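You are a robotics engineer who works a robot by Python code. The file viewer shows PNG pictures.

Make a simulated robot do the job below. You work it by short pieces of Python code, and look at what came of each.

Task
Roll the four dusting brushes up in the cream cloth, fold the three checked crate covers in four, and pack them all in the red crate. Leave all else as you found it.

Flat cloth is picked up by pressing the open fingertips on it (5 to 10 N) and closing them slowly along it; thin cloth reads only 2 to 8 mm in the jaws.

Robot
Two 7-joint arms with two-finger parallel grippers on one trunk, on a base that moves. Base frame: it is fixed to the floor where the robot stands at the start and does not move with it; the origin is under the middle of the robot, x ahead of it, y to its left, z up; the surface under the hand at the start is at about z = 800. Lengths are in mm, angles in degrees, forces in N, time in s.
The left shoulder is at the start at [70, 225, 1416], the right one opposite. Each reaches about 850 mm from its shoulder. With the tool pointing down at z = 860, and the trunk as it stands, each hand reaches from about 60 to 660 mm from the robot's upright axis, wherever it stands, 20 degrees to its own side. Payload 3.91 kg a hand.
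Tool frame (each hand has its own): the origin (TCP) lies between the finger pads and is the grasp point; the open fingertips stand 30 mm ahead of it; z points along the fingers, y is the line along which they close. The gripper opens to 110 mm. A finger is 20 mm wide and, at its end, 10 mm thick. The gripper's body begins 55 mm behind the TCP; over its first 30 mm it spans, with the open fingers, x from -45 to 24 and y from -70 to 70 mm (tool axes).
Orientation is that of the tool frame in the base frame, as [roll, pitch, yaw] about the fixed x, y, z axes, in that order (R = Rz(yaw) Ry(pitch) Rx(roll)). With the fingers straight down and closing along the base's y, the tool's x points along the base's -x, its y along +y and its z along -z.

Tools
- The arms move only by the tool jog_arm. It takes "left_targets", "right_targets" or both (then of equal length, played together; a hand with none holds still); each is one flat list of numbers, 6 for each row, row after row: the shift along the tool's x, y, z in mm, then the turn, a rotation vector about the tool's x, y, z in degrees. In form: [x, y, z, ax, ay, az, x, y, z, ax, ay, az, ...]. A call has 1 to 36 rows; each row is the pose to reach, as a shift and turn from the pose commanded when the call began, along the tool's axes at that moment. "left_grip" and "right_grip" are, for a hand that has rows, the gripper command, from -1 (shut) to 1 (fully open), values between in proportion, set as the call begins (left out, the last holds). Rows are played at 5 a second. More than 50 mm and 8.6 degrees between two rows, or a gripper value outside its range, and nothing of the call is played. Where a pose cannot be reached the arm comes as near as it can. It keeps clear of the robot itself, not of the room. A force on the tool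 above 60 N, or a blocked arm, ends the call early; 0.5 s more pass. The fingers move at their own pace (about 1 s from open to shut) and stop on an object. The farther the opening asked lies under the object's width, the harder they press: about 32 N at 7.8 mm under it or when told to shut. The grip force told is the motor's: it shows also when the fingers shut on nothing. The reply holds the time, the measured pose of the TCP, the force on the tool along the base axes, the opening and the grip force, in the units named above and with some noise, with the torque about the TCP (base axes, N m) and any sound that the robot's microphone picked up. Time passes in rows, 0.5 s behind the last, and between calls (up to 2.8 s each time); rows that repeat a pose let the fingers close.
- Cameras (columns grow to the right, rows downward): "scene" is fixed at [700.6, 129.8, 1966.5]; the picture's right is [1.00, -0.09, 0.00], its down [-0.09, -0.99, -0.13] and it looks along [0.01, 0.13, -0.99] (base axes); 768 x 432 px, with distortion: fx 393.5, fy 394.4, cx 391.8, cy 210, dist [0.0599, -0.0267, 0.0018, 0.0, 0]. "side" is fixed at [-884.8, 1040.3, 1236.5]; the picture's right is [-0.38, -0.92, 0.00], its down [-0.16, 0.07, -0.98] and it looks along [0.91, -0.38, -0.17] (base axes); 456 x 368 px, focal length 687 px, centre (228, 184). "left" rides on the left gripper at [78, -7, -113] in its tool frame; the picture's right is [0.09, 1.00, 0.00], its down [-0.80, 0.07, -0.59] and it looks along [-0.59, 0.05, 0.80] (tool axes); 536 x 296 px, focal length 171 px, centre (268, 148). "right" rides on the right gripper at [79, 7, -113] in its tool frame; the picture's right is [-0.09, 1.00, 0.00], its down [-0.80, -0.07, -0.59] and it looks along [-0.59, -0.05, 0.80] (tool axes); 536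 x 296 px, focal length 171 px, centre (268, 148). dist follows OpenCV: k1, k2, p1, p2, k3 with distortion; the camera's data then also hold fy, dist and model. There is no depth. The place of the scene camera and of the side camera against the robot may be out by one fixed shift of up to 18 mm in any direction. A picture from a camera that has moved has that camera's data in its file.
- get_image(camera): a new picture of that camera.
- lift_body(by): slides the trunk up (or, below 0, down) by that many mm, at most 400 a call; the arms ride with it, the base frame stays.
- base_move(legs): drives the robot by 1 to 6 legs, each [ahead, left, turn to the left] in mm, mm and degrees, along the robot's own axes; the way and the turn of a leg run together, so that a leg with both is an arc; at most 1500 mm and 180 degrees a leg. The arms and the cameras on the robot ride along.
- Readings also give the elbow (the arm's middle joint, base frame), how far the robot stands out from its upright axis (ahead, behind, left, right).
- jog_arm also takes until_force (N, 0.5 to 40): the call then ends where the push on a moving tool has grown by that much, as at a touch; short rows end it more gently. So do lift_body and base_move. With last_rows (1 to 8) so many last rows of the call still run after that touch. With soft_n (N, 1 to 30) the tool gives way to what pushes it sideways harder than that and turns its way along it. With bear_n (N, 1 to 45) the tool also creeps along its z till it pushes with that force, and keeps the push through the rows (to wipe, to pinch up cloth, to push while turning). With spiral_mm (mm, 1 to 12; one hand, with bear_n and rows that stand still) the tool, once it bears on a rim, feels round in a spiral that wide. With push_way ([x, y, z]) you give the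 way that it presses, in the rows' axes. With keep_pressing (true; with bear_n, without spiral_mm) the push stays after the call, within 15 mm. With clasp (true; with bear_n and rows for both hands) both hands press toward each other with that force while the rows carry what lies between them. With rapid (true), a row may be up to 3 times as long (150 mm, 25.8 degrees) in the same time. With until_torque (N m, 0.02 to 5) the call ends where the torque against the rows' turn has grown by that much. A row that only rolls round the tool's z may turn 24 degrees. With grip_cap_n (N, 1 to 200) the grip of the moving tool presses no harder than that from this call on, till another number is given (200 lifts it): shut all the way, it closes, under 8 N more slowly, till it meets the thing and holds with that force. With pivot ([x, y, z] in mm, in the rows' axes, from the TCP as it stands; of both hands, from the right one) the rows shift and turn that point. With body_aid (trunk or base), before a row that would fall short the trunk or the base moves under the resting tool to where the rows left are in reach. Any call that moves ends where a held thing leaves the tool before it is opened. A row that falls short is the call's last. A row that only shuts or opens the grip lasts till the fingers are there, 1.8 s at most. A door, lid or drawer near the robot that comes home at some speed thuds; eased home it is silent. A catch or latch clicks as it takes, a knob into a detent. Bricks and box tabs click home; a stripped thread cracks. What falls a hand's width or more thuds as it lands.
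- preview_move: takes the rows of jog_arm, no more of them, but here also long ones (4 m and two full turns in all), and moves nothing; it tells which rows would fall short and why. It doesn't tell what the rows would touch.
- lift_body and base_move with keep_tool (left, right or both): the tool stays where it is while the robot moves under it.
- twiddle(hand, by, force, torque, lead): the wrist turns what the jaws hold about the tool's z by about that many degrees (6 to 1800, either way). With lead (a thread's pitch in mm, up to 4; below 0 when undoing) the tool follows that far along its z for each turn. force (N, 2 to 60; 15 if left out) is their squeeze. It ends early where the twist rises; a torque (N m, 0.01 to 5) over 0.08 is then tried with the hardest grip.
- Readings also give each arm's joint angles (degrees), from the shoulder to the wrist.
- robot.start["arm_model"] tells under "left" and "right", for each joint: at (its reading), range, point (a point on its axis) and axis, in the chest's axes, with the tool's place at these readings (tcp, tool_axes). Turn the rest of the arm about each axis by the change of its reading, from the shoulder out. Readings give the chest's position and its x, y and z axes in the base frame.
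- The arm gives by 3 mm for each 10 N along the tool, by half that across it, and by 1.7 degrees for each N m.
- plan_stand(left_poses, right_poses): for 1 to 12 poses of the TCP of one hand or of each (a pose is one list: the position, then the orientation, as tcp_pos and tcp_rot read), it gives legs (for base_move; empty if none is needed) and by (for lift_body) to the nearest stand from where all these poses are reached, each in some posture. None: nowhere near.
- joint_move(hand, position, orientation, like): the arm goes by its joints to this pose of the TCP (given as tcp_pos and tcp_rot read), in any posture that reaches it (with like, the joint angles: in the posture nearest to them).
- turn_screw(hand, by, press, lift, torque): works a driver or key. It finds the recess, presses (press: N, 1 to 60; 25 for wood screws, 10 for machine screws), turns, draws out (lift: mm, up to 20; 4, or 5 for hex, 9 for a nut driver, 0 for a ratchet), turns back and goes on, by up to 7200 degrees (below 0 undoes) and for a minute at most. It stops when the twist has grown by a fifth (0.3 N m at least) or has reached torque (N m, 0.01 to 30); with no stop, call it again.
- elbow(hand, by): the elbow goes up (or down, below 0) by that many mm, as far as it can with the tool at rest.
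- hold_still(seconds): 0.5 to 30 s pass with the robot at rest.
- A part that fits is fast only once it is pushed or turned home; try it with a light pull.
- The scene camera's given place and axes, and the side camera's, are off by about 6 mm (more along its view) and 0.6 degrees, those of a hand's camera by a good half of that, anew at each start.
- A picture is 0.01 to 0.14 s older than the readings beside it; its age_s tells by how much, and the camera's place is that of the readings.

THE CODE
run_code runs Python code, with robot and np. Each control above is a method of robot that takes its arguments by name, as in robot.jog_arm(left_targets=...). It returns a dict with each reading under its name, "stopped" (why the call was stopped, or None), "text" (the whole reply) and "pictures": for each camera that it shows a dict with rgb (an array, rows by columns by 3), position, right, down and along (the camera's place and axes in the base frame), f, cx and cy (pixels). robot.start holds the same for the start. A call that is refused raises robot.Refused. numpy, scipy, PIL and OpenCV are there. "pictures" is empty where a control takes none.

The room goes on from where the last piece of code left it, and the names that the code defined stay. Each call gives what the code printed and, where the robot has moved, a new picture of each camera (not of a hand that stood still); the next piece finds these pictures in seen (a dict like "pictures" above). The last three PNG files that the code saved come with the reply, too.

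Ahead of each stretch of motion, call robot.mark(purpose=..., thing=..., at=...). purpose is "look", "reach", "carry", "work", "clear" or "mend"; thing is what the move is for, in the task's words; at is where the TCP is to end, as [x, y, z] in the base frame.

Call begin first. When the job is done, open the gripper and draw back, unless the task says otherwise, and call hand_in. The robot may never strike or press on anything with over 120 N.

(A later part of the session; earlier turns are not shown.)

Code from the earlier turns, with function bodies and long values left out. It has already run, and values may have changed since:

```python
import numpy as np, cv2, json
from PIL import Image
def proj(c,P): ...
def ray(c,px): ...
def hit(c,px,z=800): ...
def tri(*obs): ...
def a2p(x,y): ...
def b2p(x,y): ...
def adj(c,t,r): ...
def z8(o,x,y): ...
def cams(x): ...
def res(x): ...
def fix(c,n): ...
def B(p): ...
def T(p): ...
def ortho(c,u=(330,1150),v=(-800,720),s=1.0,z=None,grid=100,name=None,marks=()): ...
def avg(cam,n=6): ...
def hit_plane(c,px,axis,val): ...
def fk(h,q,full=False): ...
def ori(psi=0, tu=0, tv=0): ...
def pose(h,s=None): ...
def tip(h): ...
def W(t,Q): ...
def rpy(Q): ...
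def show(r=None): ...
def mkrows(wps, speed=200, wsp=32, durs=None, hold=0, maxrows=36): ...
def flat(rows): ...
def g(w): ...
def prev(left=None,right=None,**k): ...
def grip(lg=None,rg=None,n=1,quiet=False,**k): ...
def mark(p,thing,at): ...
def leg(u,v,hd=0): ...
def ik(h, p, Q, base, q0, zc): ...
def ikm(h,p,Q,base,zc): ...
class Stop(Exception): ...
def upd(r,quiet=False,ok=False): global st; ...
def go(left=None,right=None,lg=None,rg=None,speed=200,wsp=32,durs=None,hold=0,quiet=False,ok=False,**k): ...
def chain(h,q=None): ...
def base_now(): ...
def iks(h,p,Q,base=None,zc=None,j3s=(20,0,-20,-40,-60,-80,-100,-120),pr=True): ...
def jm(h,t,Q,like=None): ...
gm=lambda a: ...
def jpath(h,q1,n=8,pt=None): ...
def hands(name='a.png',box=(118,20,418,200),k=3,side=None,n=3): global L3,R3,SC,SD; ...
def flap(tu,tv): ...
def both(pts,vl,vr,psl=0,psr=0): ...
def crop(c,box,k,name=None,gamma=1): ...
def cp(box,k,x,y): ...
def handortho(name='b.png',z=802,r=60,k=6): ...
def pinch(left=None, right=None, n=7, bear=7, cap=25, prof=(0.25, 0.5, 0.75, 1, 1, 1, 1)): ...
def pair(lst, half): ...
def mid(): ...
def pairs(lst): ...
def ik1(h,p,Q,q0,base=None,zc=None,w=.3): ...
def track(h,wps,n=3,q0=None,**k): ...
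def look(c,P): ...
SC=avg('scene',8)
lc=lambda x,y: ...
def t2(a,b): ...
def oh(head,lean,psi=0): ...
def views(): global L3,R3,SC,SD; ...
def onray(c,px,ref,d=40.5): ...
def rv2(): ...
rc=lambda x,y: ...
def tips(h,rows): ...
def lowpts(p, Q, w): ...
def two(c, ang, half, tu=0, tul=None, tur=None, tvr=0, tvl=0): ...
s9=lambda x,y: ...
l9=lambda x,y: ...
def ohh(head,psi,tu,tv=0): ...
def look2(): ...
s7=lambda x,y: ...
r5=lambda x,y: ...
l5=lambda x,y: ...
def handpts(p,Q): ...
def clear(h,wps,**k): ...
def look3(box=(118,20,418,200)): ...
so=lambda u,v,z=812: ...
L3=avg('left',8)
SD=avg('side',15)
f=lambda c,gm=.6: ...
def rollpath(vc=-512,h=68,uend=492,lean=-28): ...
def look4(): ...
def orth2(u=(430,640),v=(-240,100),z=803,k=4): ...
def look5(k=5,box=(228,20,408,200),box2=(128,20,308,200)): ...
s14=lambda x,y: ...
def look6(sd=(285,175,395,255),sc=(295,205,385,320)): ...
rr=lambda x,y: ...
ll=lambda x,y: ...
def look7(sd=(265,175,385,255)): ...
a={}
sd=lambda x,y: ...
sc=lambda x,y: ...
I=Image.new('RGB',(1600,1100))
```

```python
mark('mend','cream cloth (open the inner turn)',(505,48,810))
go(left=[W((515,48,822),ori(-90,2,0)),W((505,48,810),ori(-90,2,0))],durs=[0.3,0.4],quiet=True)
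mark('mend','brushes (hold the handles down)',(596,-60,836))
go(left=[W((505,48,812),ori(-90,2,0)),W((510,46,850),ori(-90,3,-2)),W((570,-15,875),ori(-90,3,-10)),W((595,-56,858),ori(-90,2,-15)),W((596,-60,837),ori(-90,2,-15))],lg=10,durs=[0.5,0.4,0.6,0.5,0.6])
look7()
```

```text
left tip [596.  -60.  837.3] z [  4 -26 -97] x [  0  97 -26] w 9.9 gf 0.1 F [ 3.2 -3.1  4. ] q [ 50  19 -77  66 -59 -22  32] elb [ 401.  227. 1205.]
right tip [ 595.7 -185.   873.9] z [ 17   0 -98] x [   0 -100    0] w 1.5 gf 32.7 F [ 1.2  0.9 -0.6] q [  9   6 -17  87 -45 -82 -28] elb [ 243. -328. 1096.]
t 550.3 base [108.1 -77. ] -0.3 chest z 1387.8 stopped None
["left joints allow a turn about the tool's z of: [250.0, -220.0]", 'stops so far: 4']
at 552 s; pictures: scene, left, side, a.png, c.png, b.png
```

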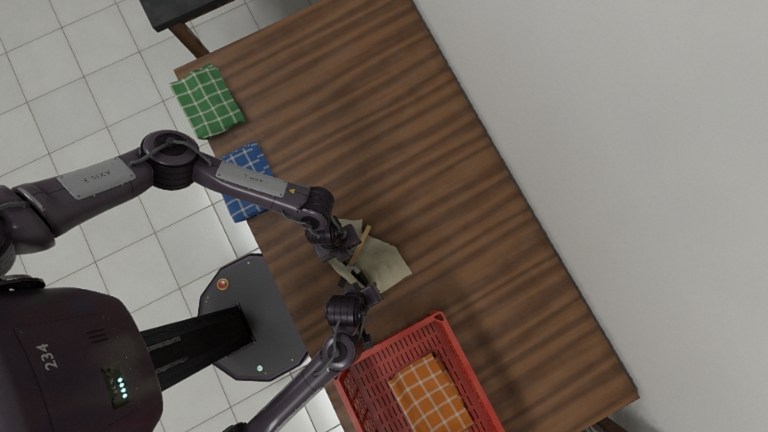

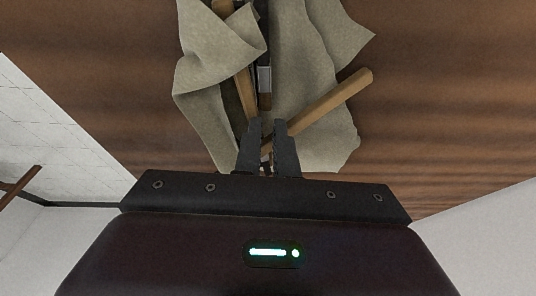

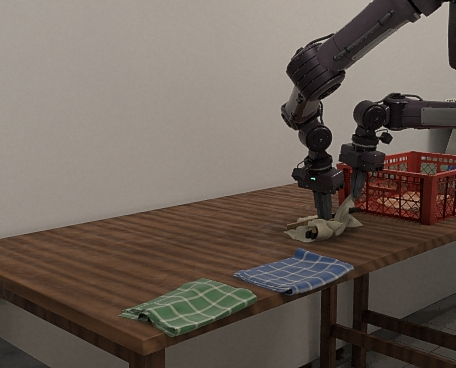

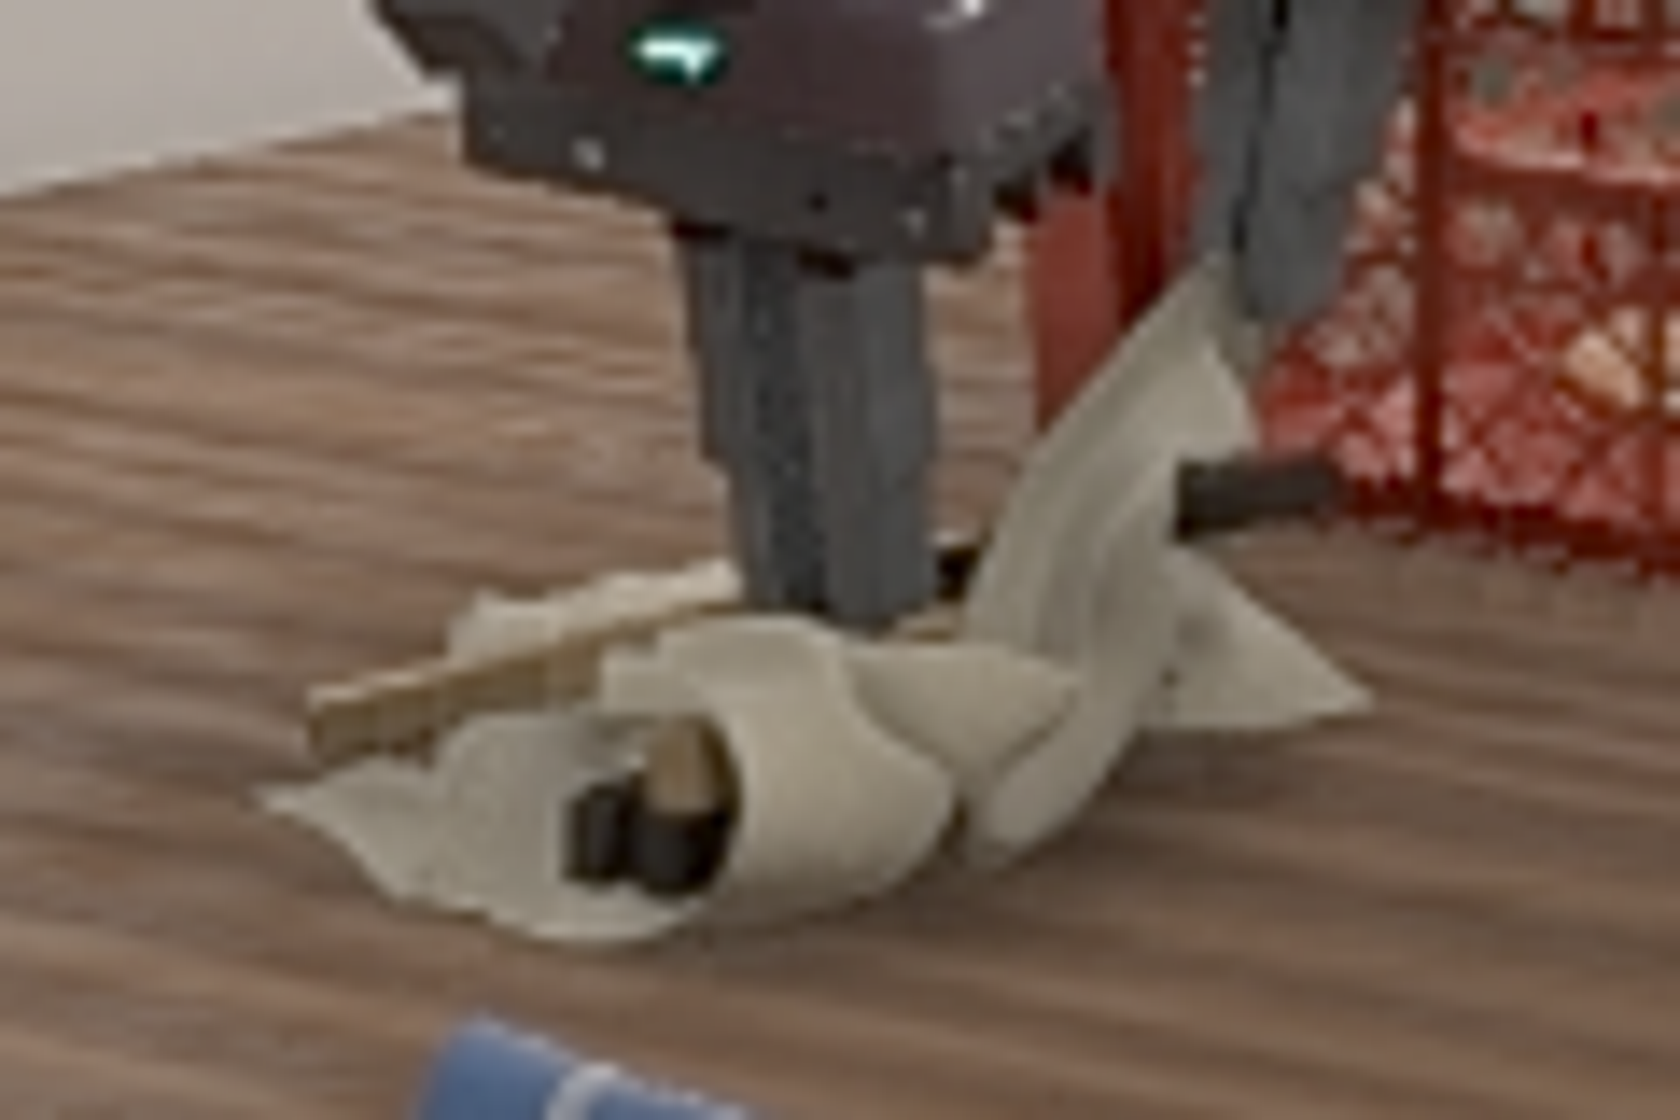

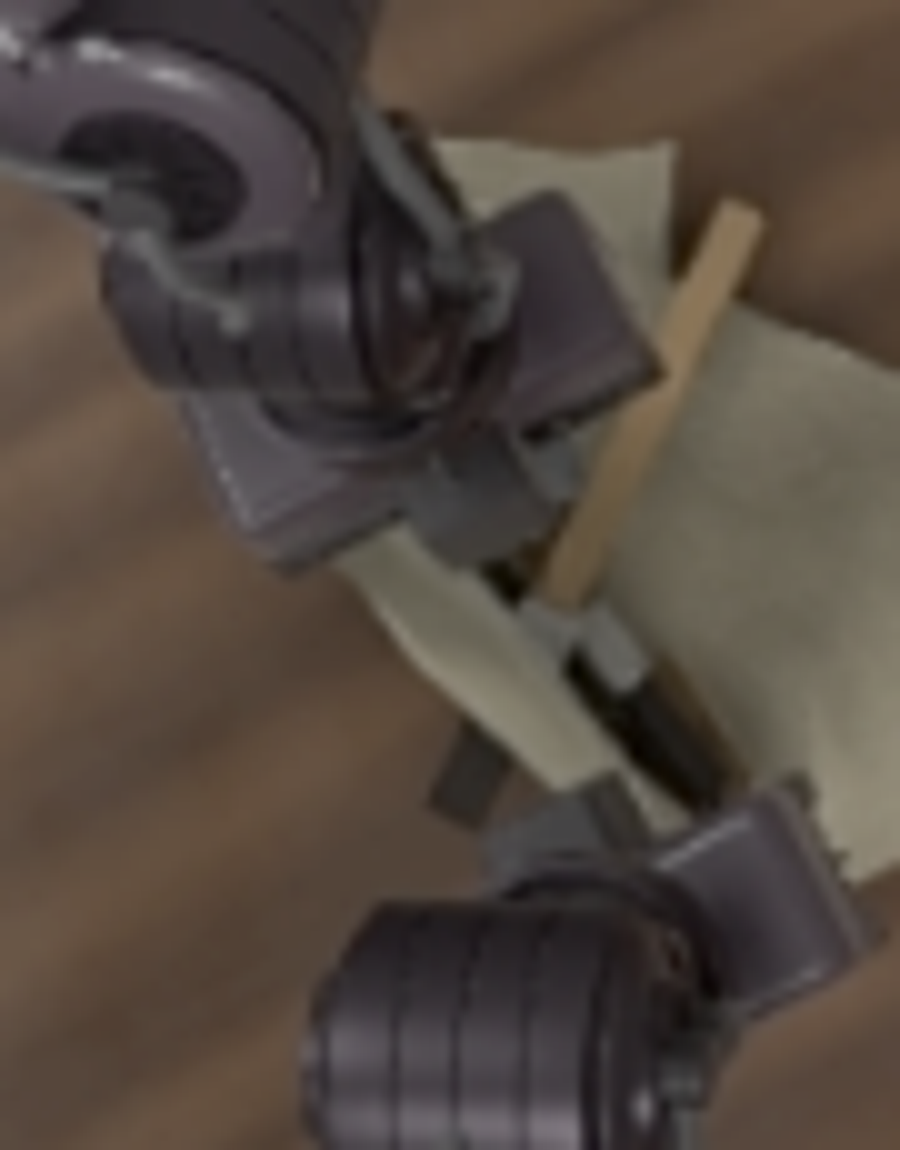

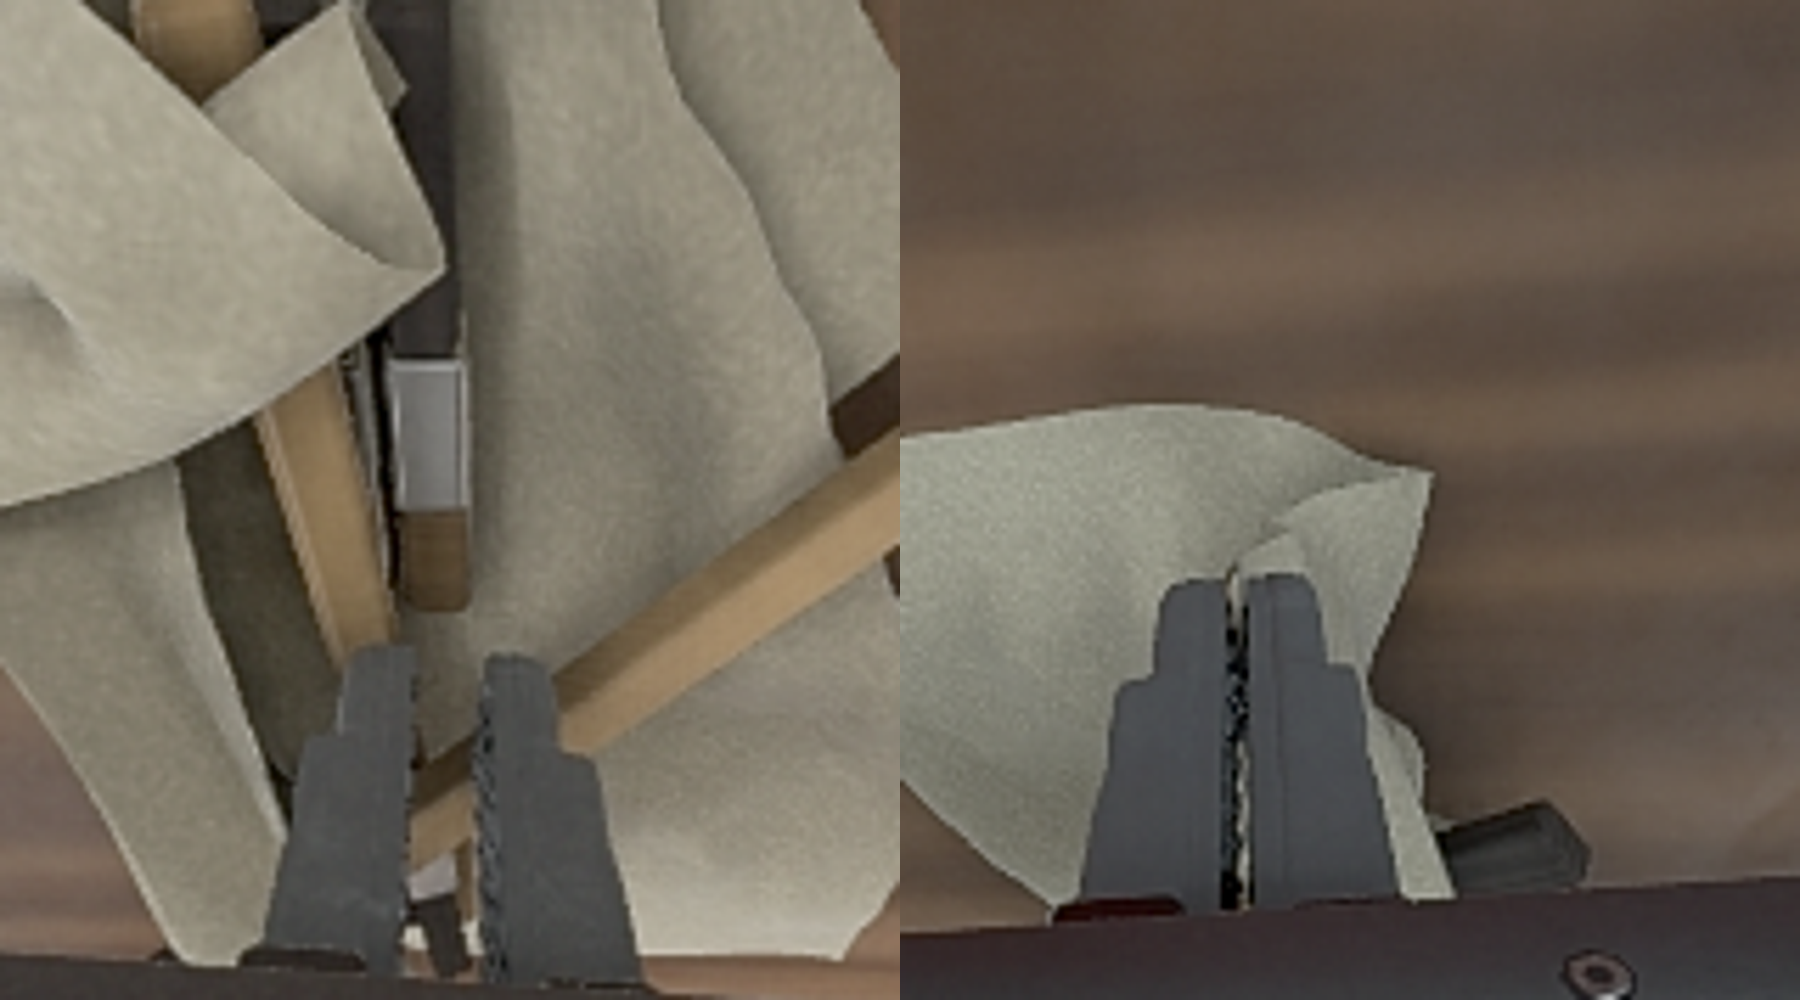

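```python
lp=lambda x,y:(x,y)
print('D tip',t2((SC,sc(742,212)),(SD,sd(315,725))),t2((SC,sc(742,212)),(L3,(367,76))))
print('D head end',t2((SC,sc(455,810)),(SD,sd(1335,480))))
for z in (830,838): print('ferrule',np.round(T(hit(SC,sc(557,600),z))))
I=Image.new('RGB',(1600,1200))
I.paste(ortho(SC,(500,740),(-230,90),5,z=822,grid=20),(0,0))
I.save('a.png')
crop(L3,(150,0,400,190),6,'b.png',gamma=.65)
```

```text
D tip (array([682., -16., 808.]), array([0.4, 0.4])) (array([681., -17., 812.]), array([0.6, 0.6]))
D head end (array([ 540., -131.,  858.]), array([0.5, 0.5]))
ferrule [587. -92. 830.]
ferrule [588. -92. 838.]
at 552 s; pictures: a.png, b.png
```

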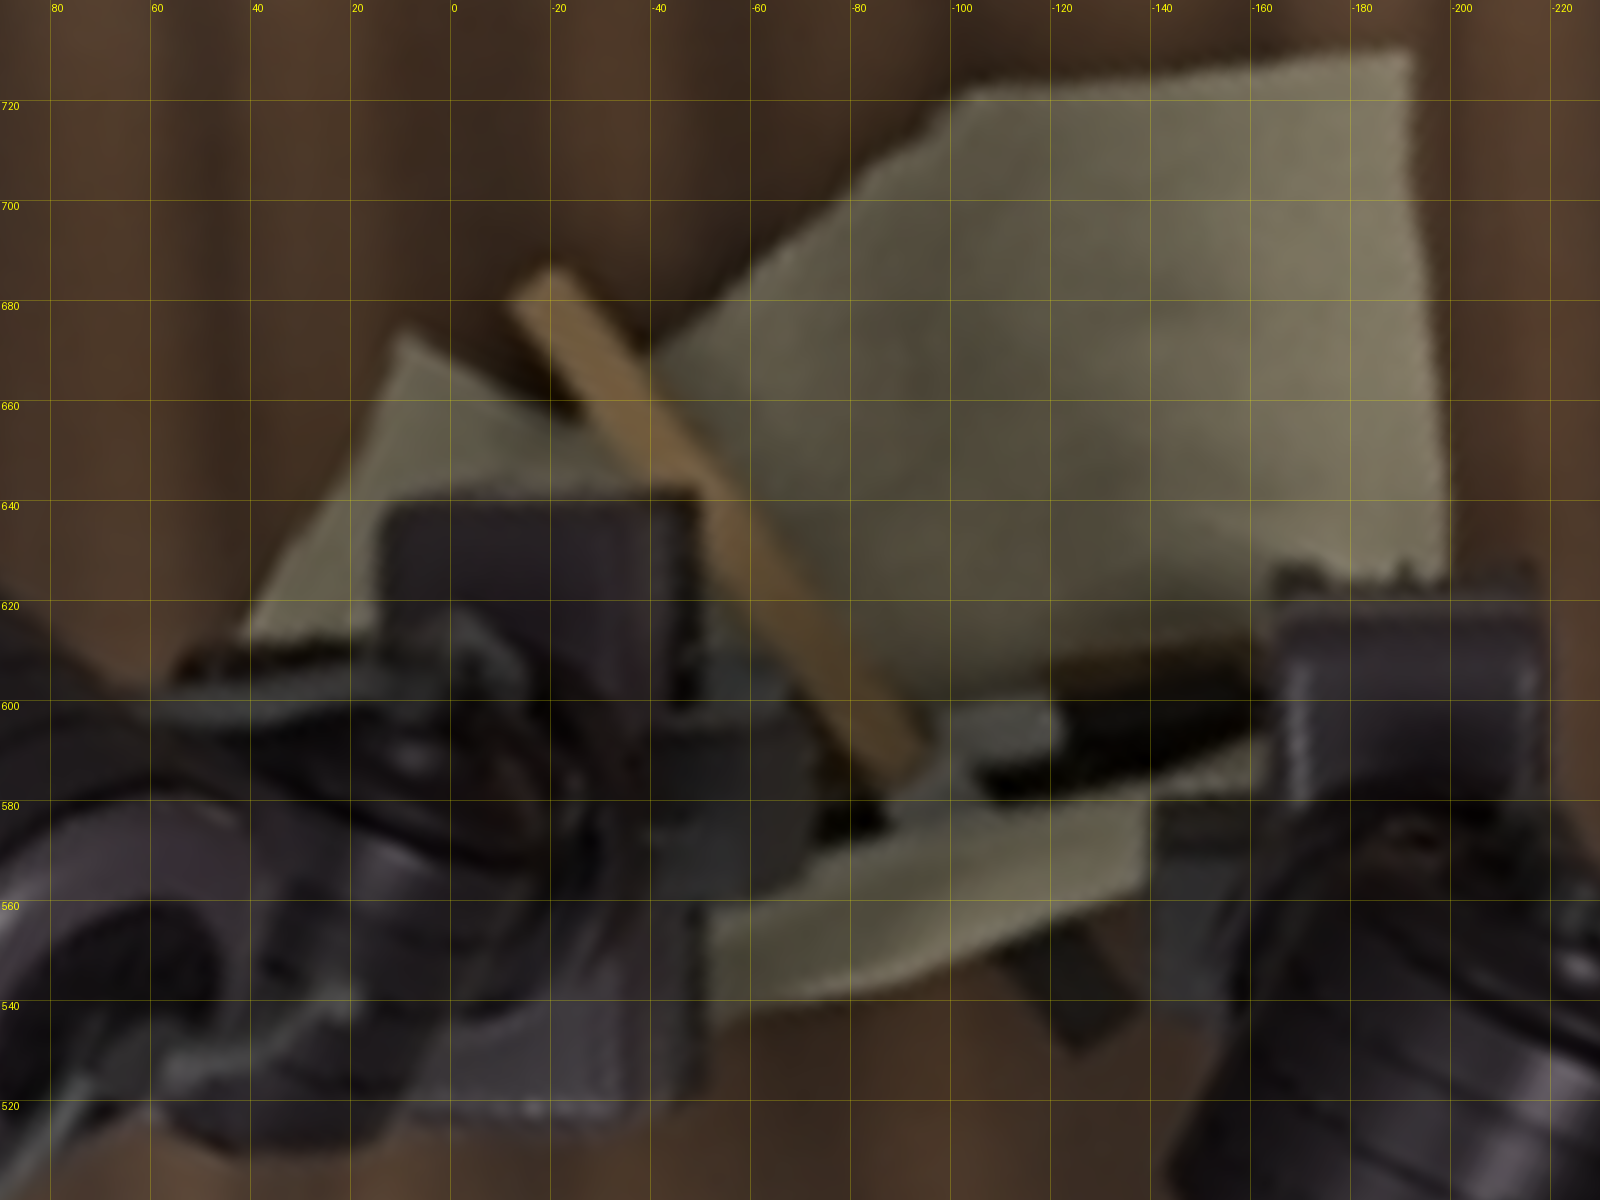

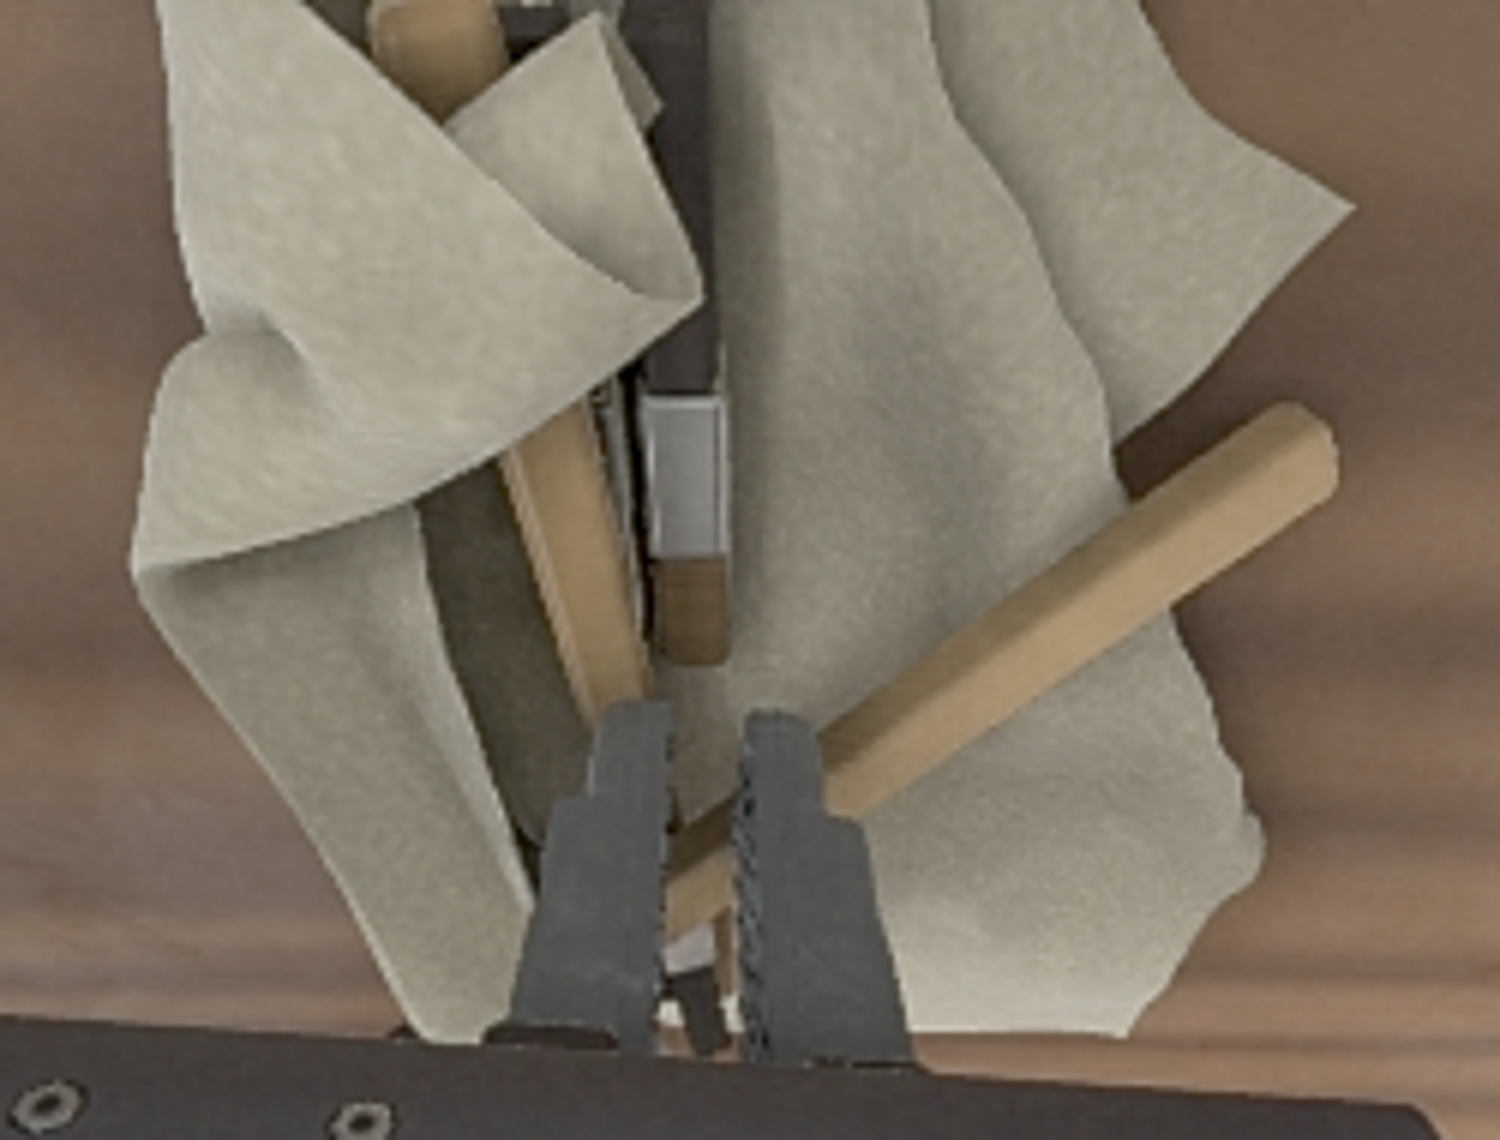

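```python
def hb(hd,phi=0):
    # tool x along table heading hd; phi>0: wrist tilts toward +x
    x=np.array([np.cos(np.radians(hd)),np.sin(np.radians(hd)),0]);z=np.array([0,0,-1.])
    c,s=np.cos(np.radians(phi)),np.sin(np.radians(phi))
    x2=c*x+s*z;z2=c*z-s*x
    return np.c_[x2,np.cross(z2,x2),z2]
print(np.round(hb(90,15),2),np.round(ori(-90,0,-15),2))
mark('mend','brush caught in the cloth',(629,-58,824))
go(left=[W((600,-54,858),hb(82,14)),W((624,-54,862),hb(55,11)),W((631,-56,846),hb(38.6,9))],lg=27,durs=[0.4,0.7,0.6])
look7()
crop(L3,(168,20,368,190),7,'b.png',gamma=.65)
```

```text
[[ 0.   1.  -0. ]
 [ 1.  -0.  -0.3]
 [-0.3  0.  -1. ]] [[-0.   1.   0. ]
 [ 1.   0.  -0.3]
 [-0.3 -0.  -1. ]]
left tip [630.7 -56.1 845.2] z [-12 -10 -99] x [ 77  61 -16] w 27.1 gf 0.0 F [ 1.7 -0.8  0.9] q [ 64  -2 -93  31 -69  -3 -20] elb [ 444.  116. 1255.]
right tip [ 596.  -185.4  873.8] z [ 17   0 -98] x [   0 -100    0] w 1.5 gf 32.4 F [ 0.7  1.1 -0.2] q [  9   6 -17  87 -45 -82 -28] elb [ 242. -329. 1096.]
t 555.1 base [108.2 -77. ] -0.3 chest z 1387.7 stopped None
["left joints allow a turn about the tool's z of: [190.0, -270.0]", 'stops so far: 4']
at 555 s; pictures: scene, left, side, a.png, c.png, b.png
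```

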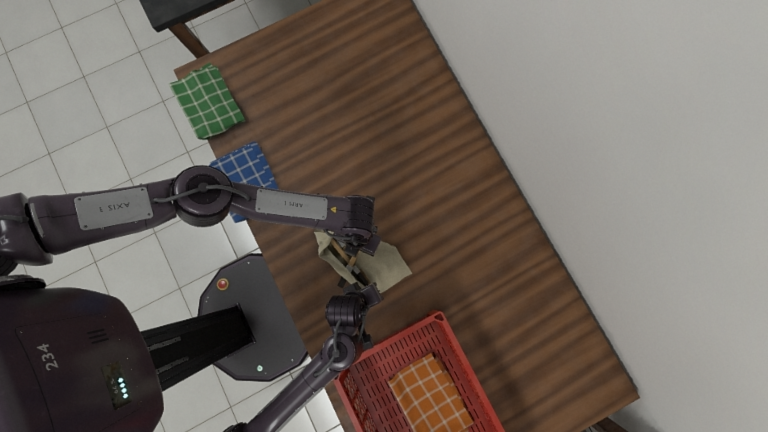

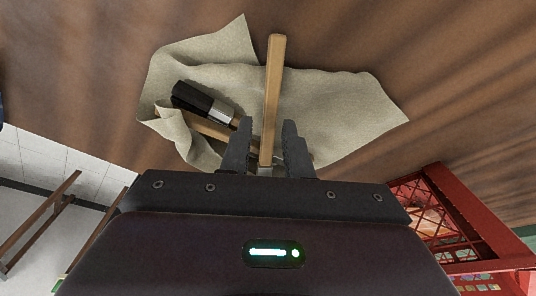

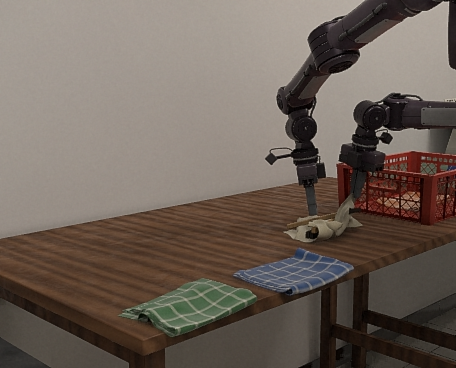

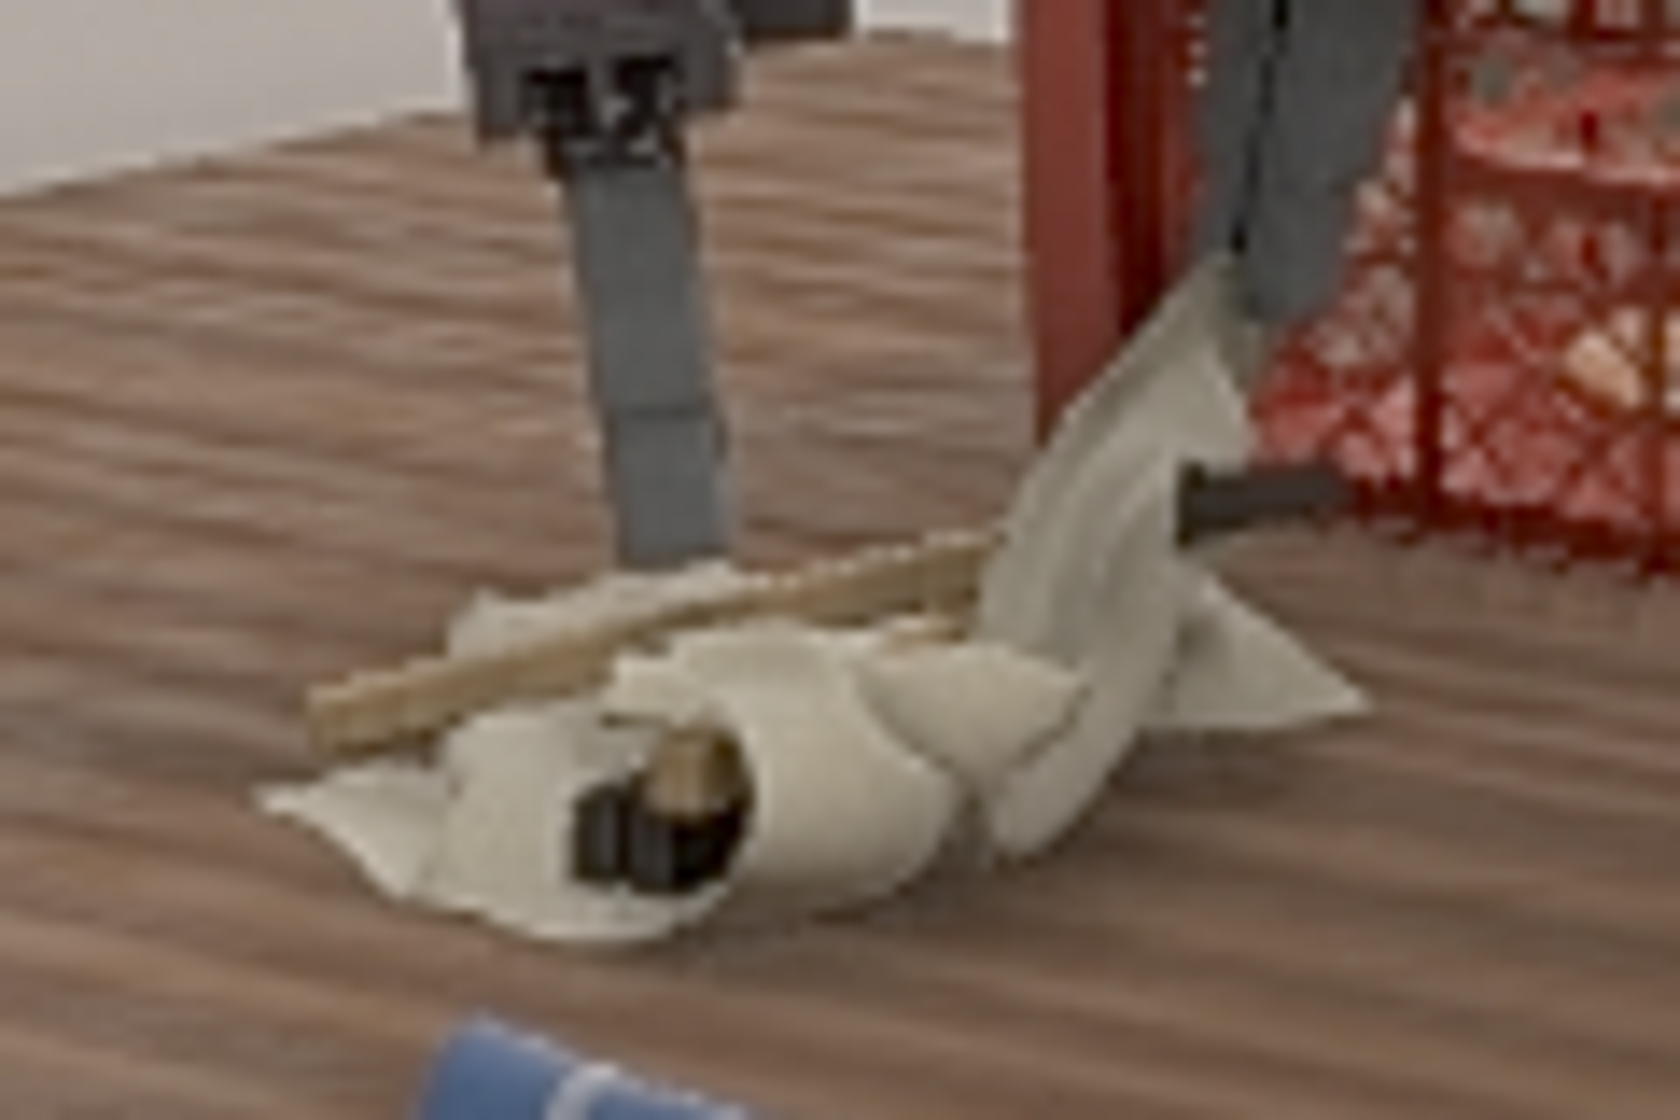

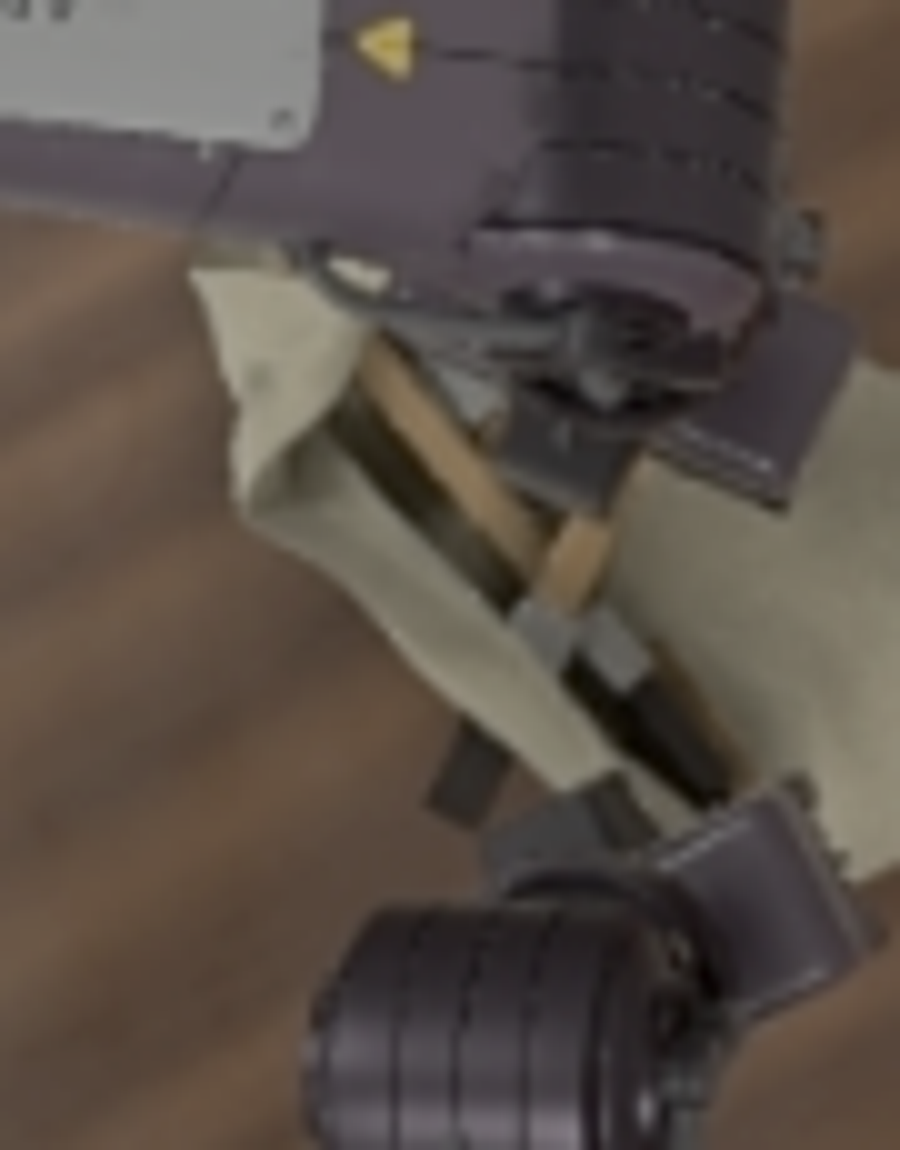

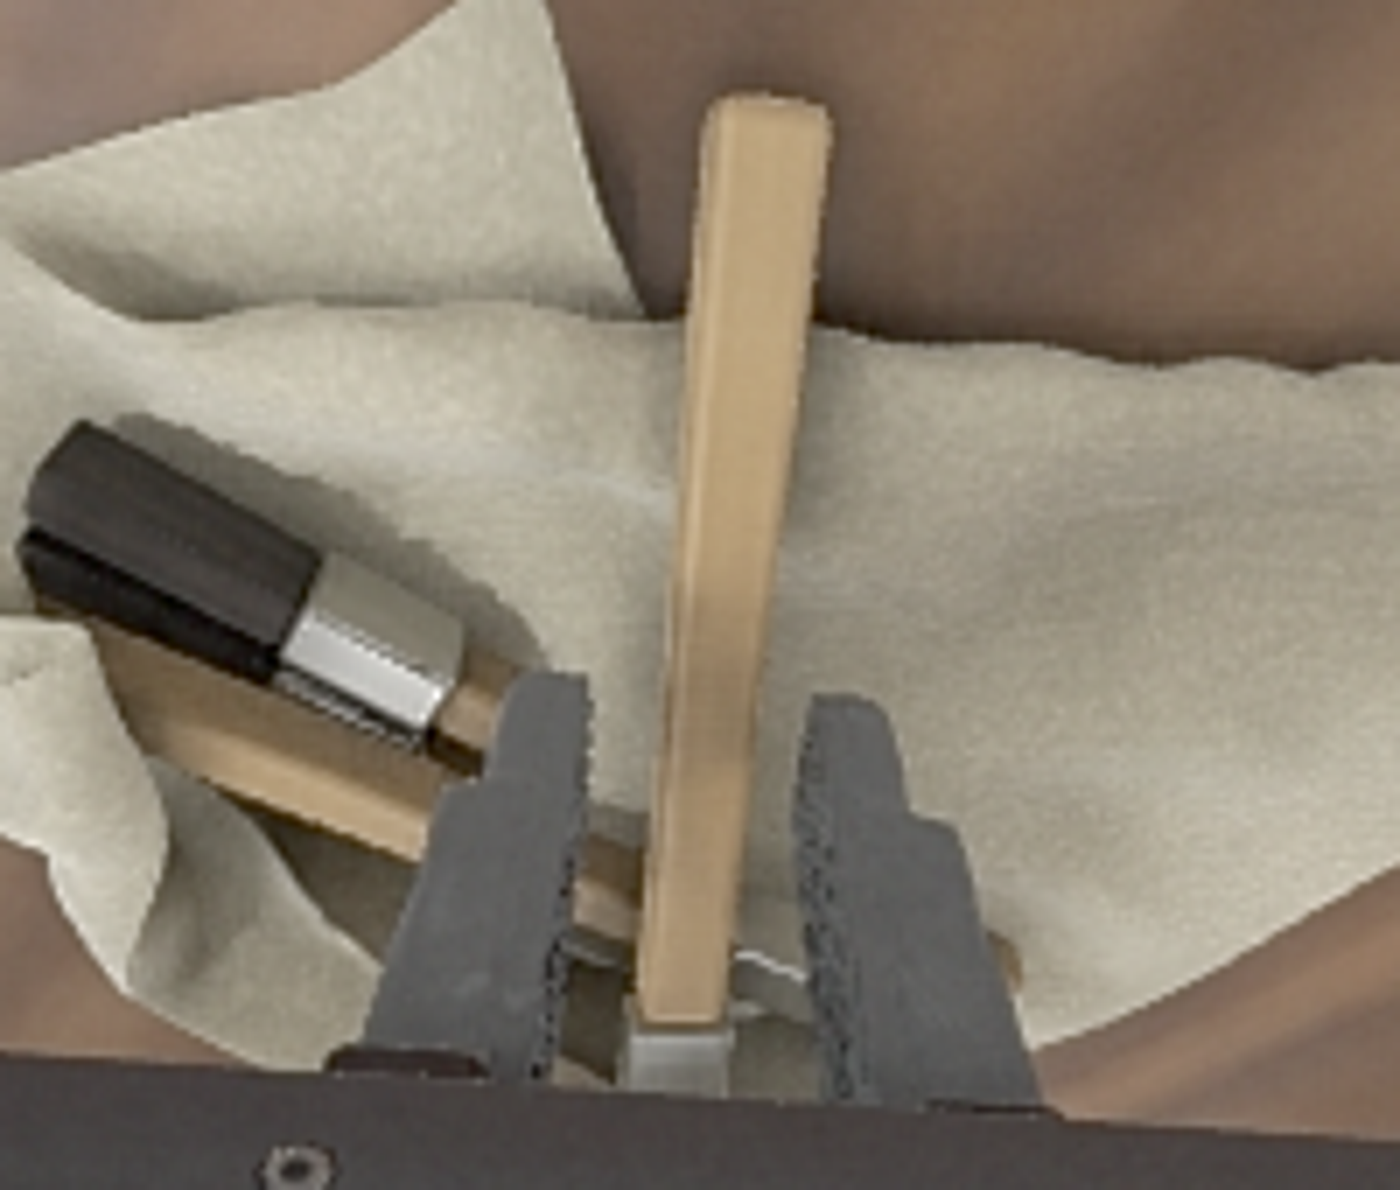

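```python
go(left=[W((629,-58,824),hb(38.6,7))],durs=[0.6],quiet=True)
grip(lg=0,grip_cap_n=20)
mark('mend','brush caught in the cloth',(655,-25,850))
go(left=[W((642,-44,838),hb(42,0)),W((652,-22,852),hb(52,-4))],right=[W((572,-192,878),ori(90,10,0)),W((540,-198,876),ori(90,10,0))],durs=[0.7,0.8])
look7()
crop(L3,(168,20,368,190),7,'b.png',gamma=.65)
```

```text
left tip [628.4 -58.1 824. ] z [-10  -8 -99] x [ 78  62 -13] w 13.2 gf 19.9 F [ 0.8 -1.3 -0.5] q [ 62  -5 -95  26 -66  -4 -21] elb [ 437.  100. 1247.]
right tip [ 596.  -185.5  873.7] z [ 17   0 -98] x [   0 -100    0] w 1.5 gf 32.2 F [ 0.7  1.7 -0.1] q [  9   6 -17  87 -45 -82 -28] elb [ 242. -329. 1096.]
t 557.6 base [108.2 -77. ] -0.3 chest z 1387.7 stopped None
["left joints allow a turn about the tool's z of: [190.0, -270.0]", 'stops so far: 4']
left tip [648.8 -25.5 853.1] z [   5    5 -100] x [62 78  6] w 13.0 gf 19.3 F [-2.  -8.9 -1.1] q [ 64   5 -92  46 -68 -19   0] elb [ 446.  154. 1254.]
right tip [ 541.7 -195.   876.7] z [ 18   1 -98] x [   0 -100   -1] w 1.5 gf 32.5 F [ 6.8  7.8 -1.3] q [ -1   8 -15  99 -47 -83 -26] elb [ 189. -340. 1090.]
t 559.8 base [108.2 -77. ] -0.3 chest z 1387.7 stopped None
["left joints allow a turn about the tool's z of: [210.0, -290.0]", "right joints allow a turn about the tool's z of: [250.0, -250.0]", 'stops so far: 4']
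at 561 s; pictures: scene, right, left, side, a.png, c.png, b.png
```

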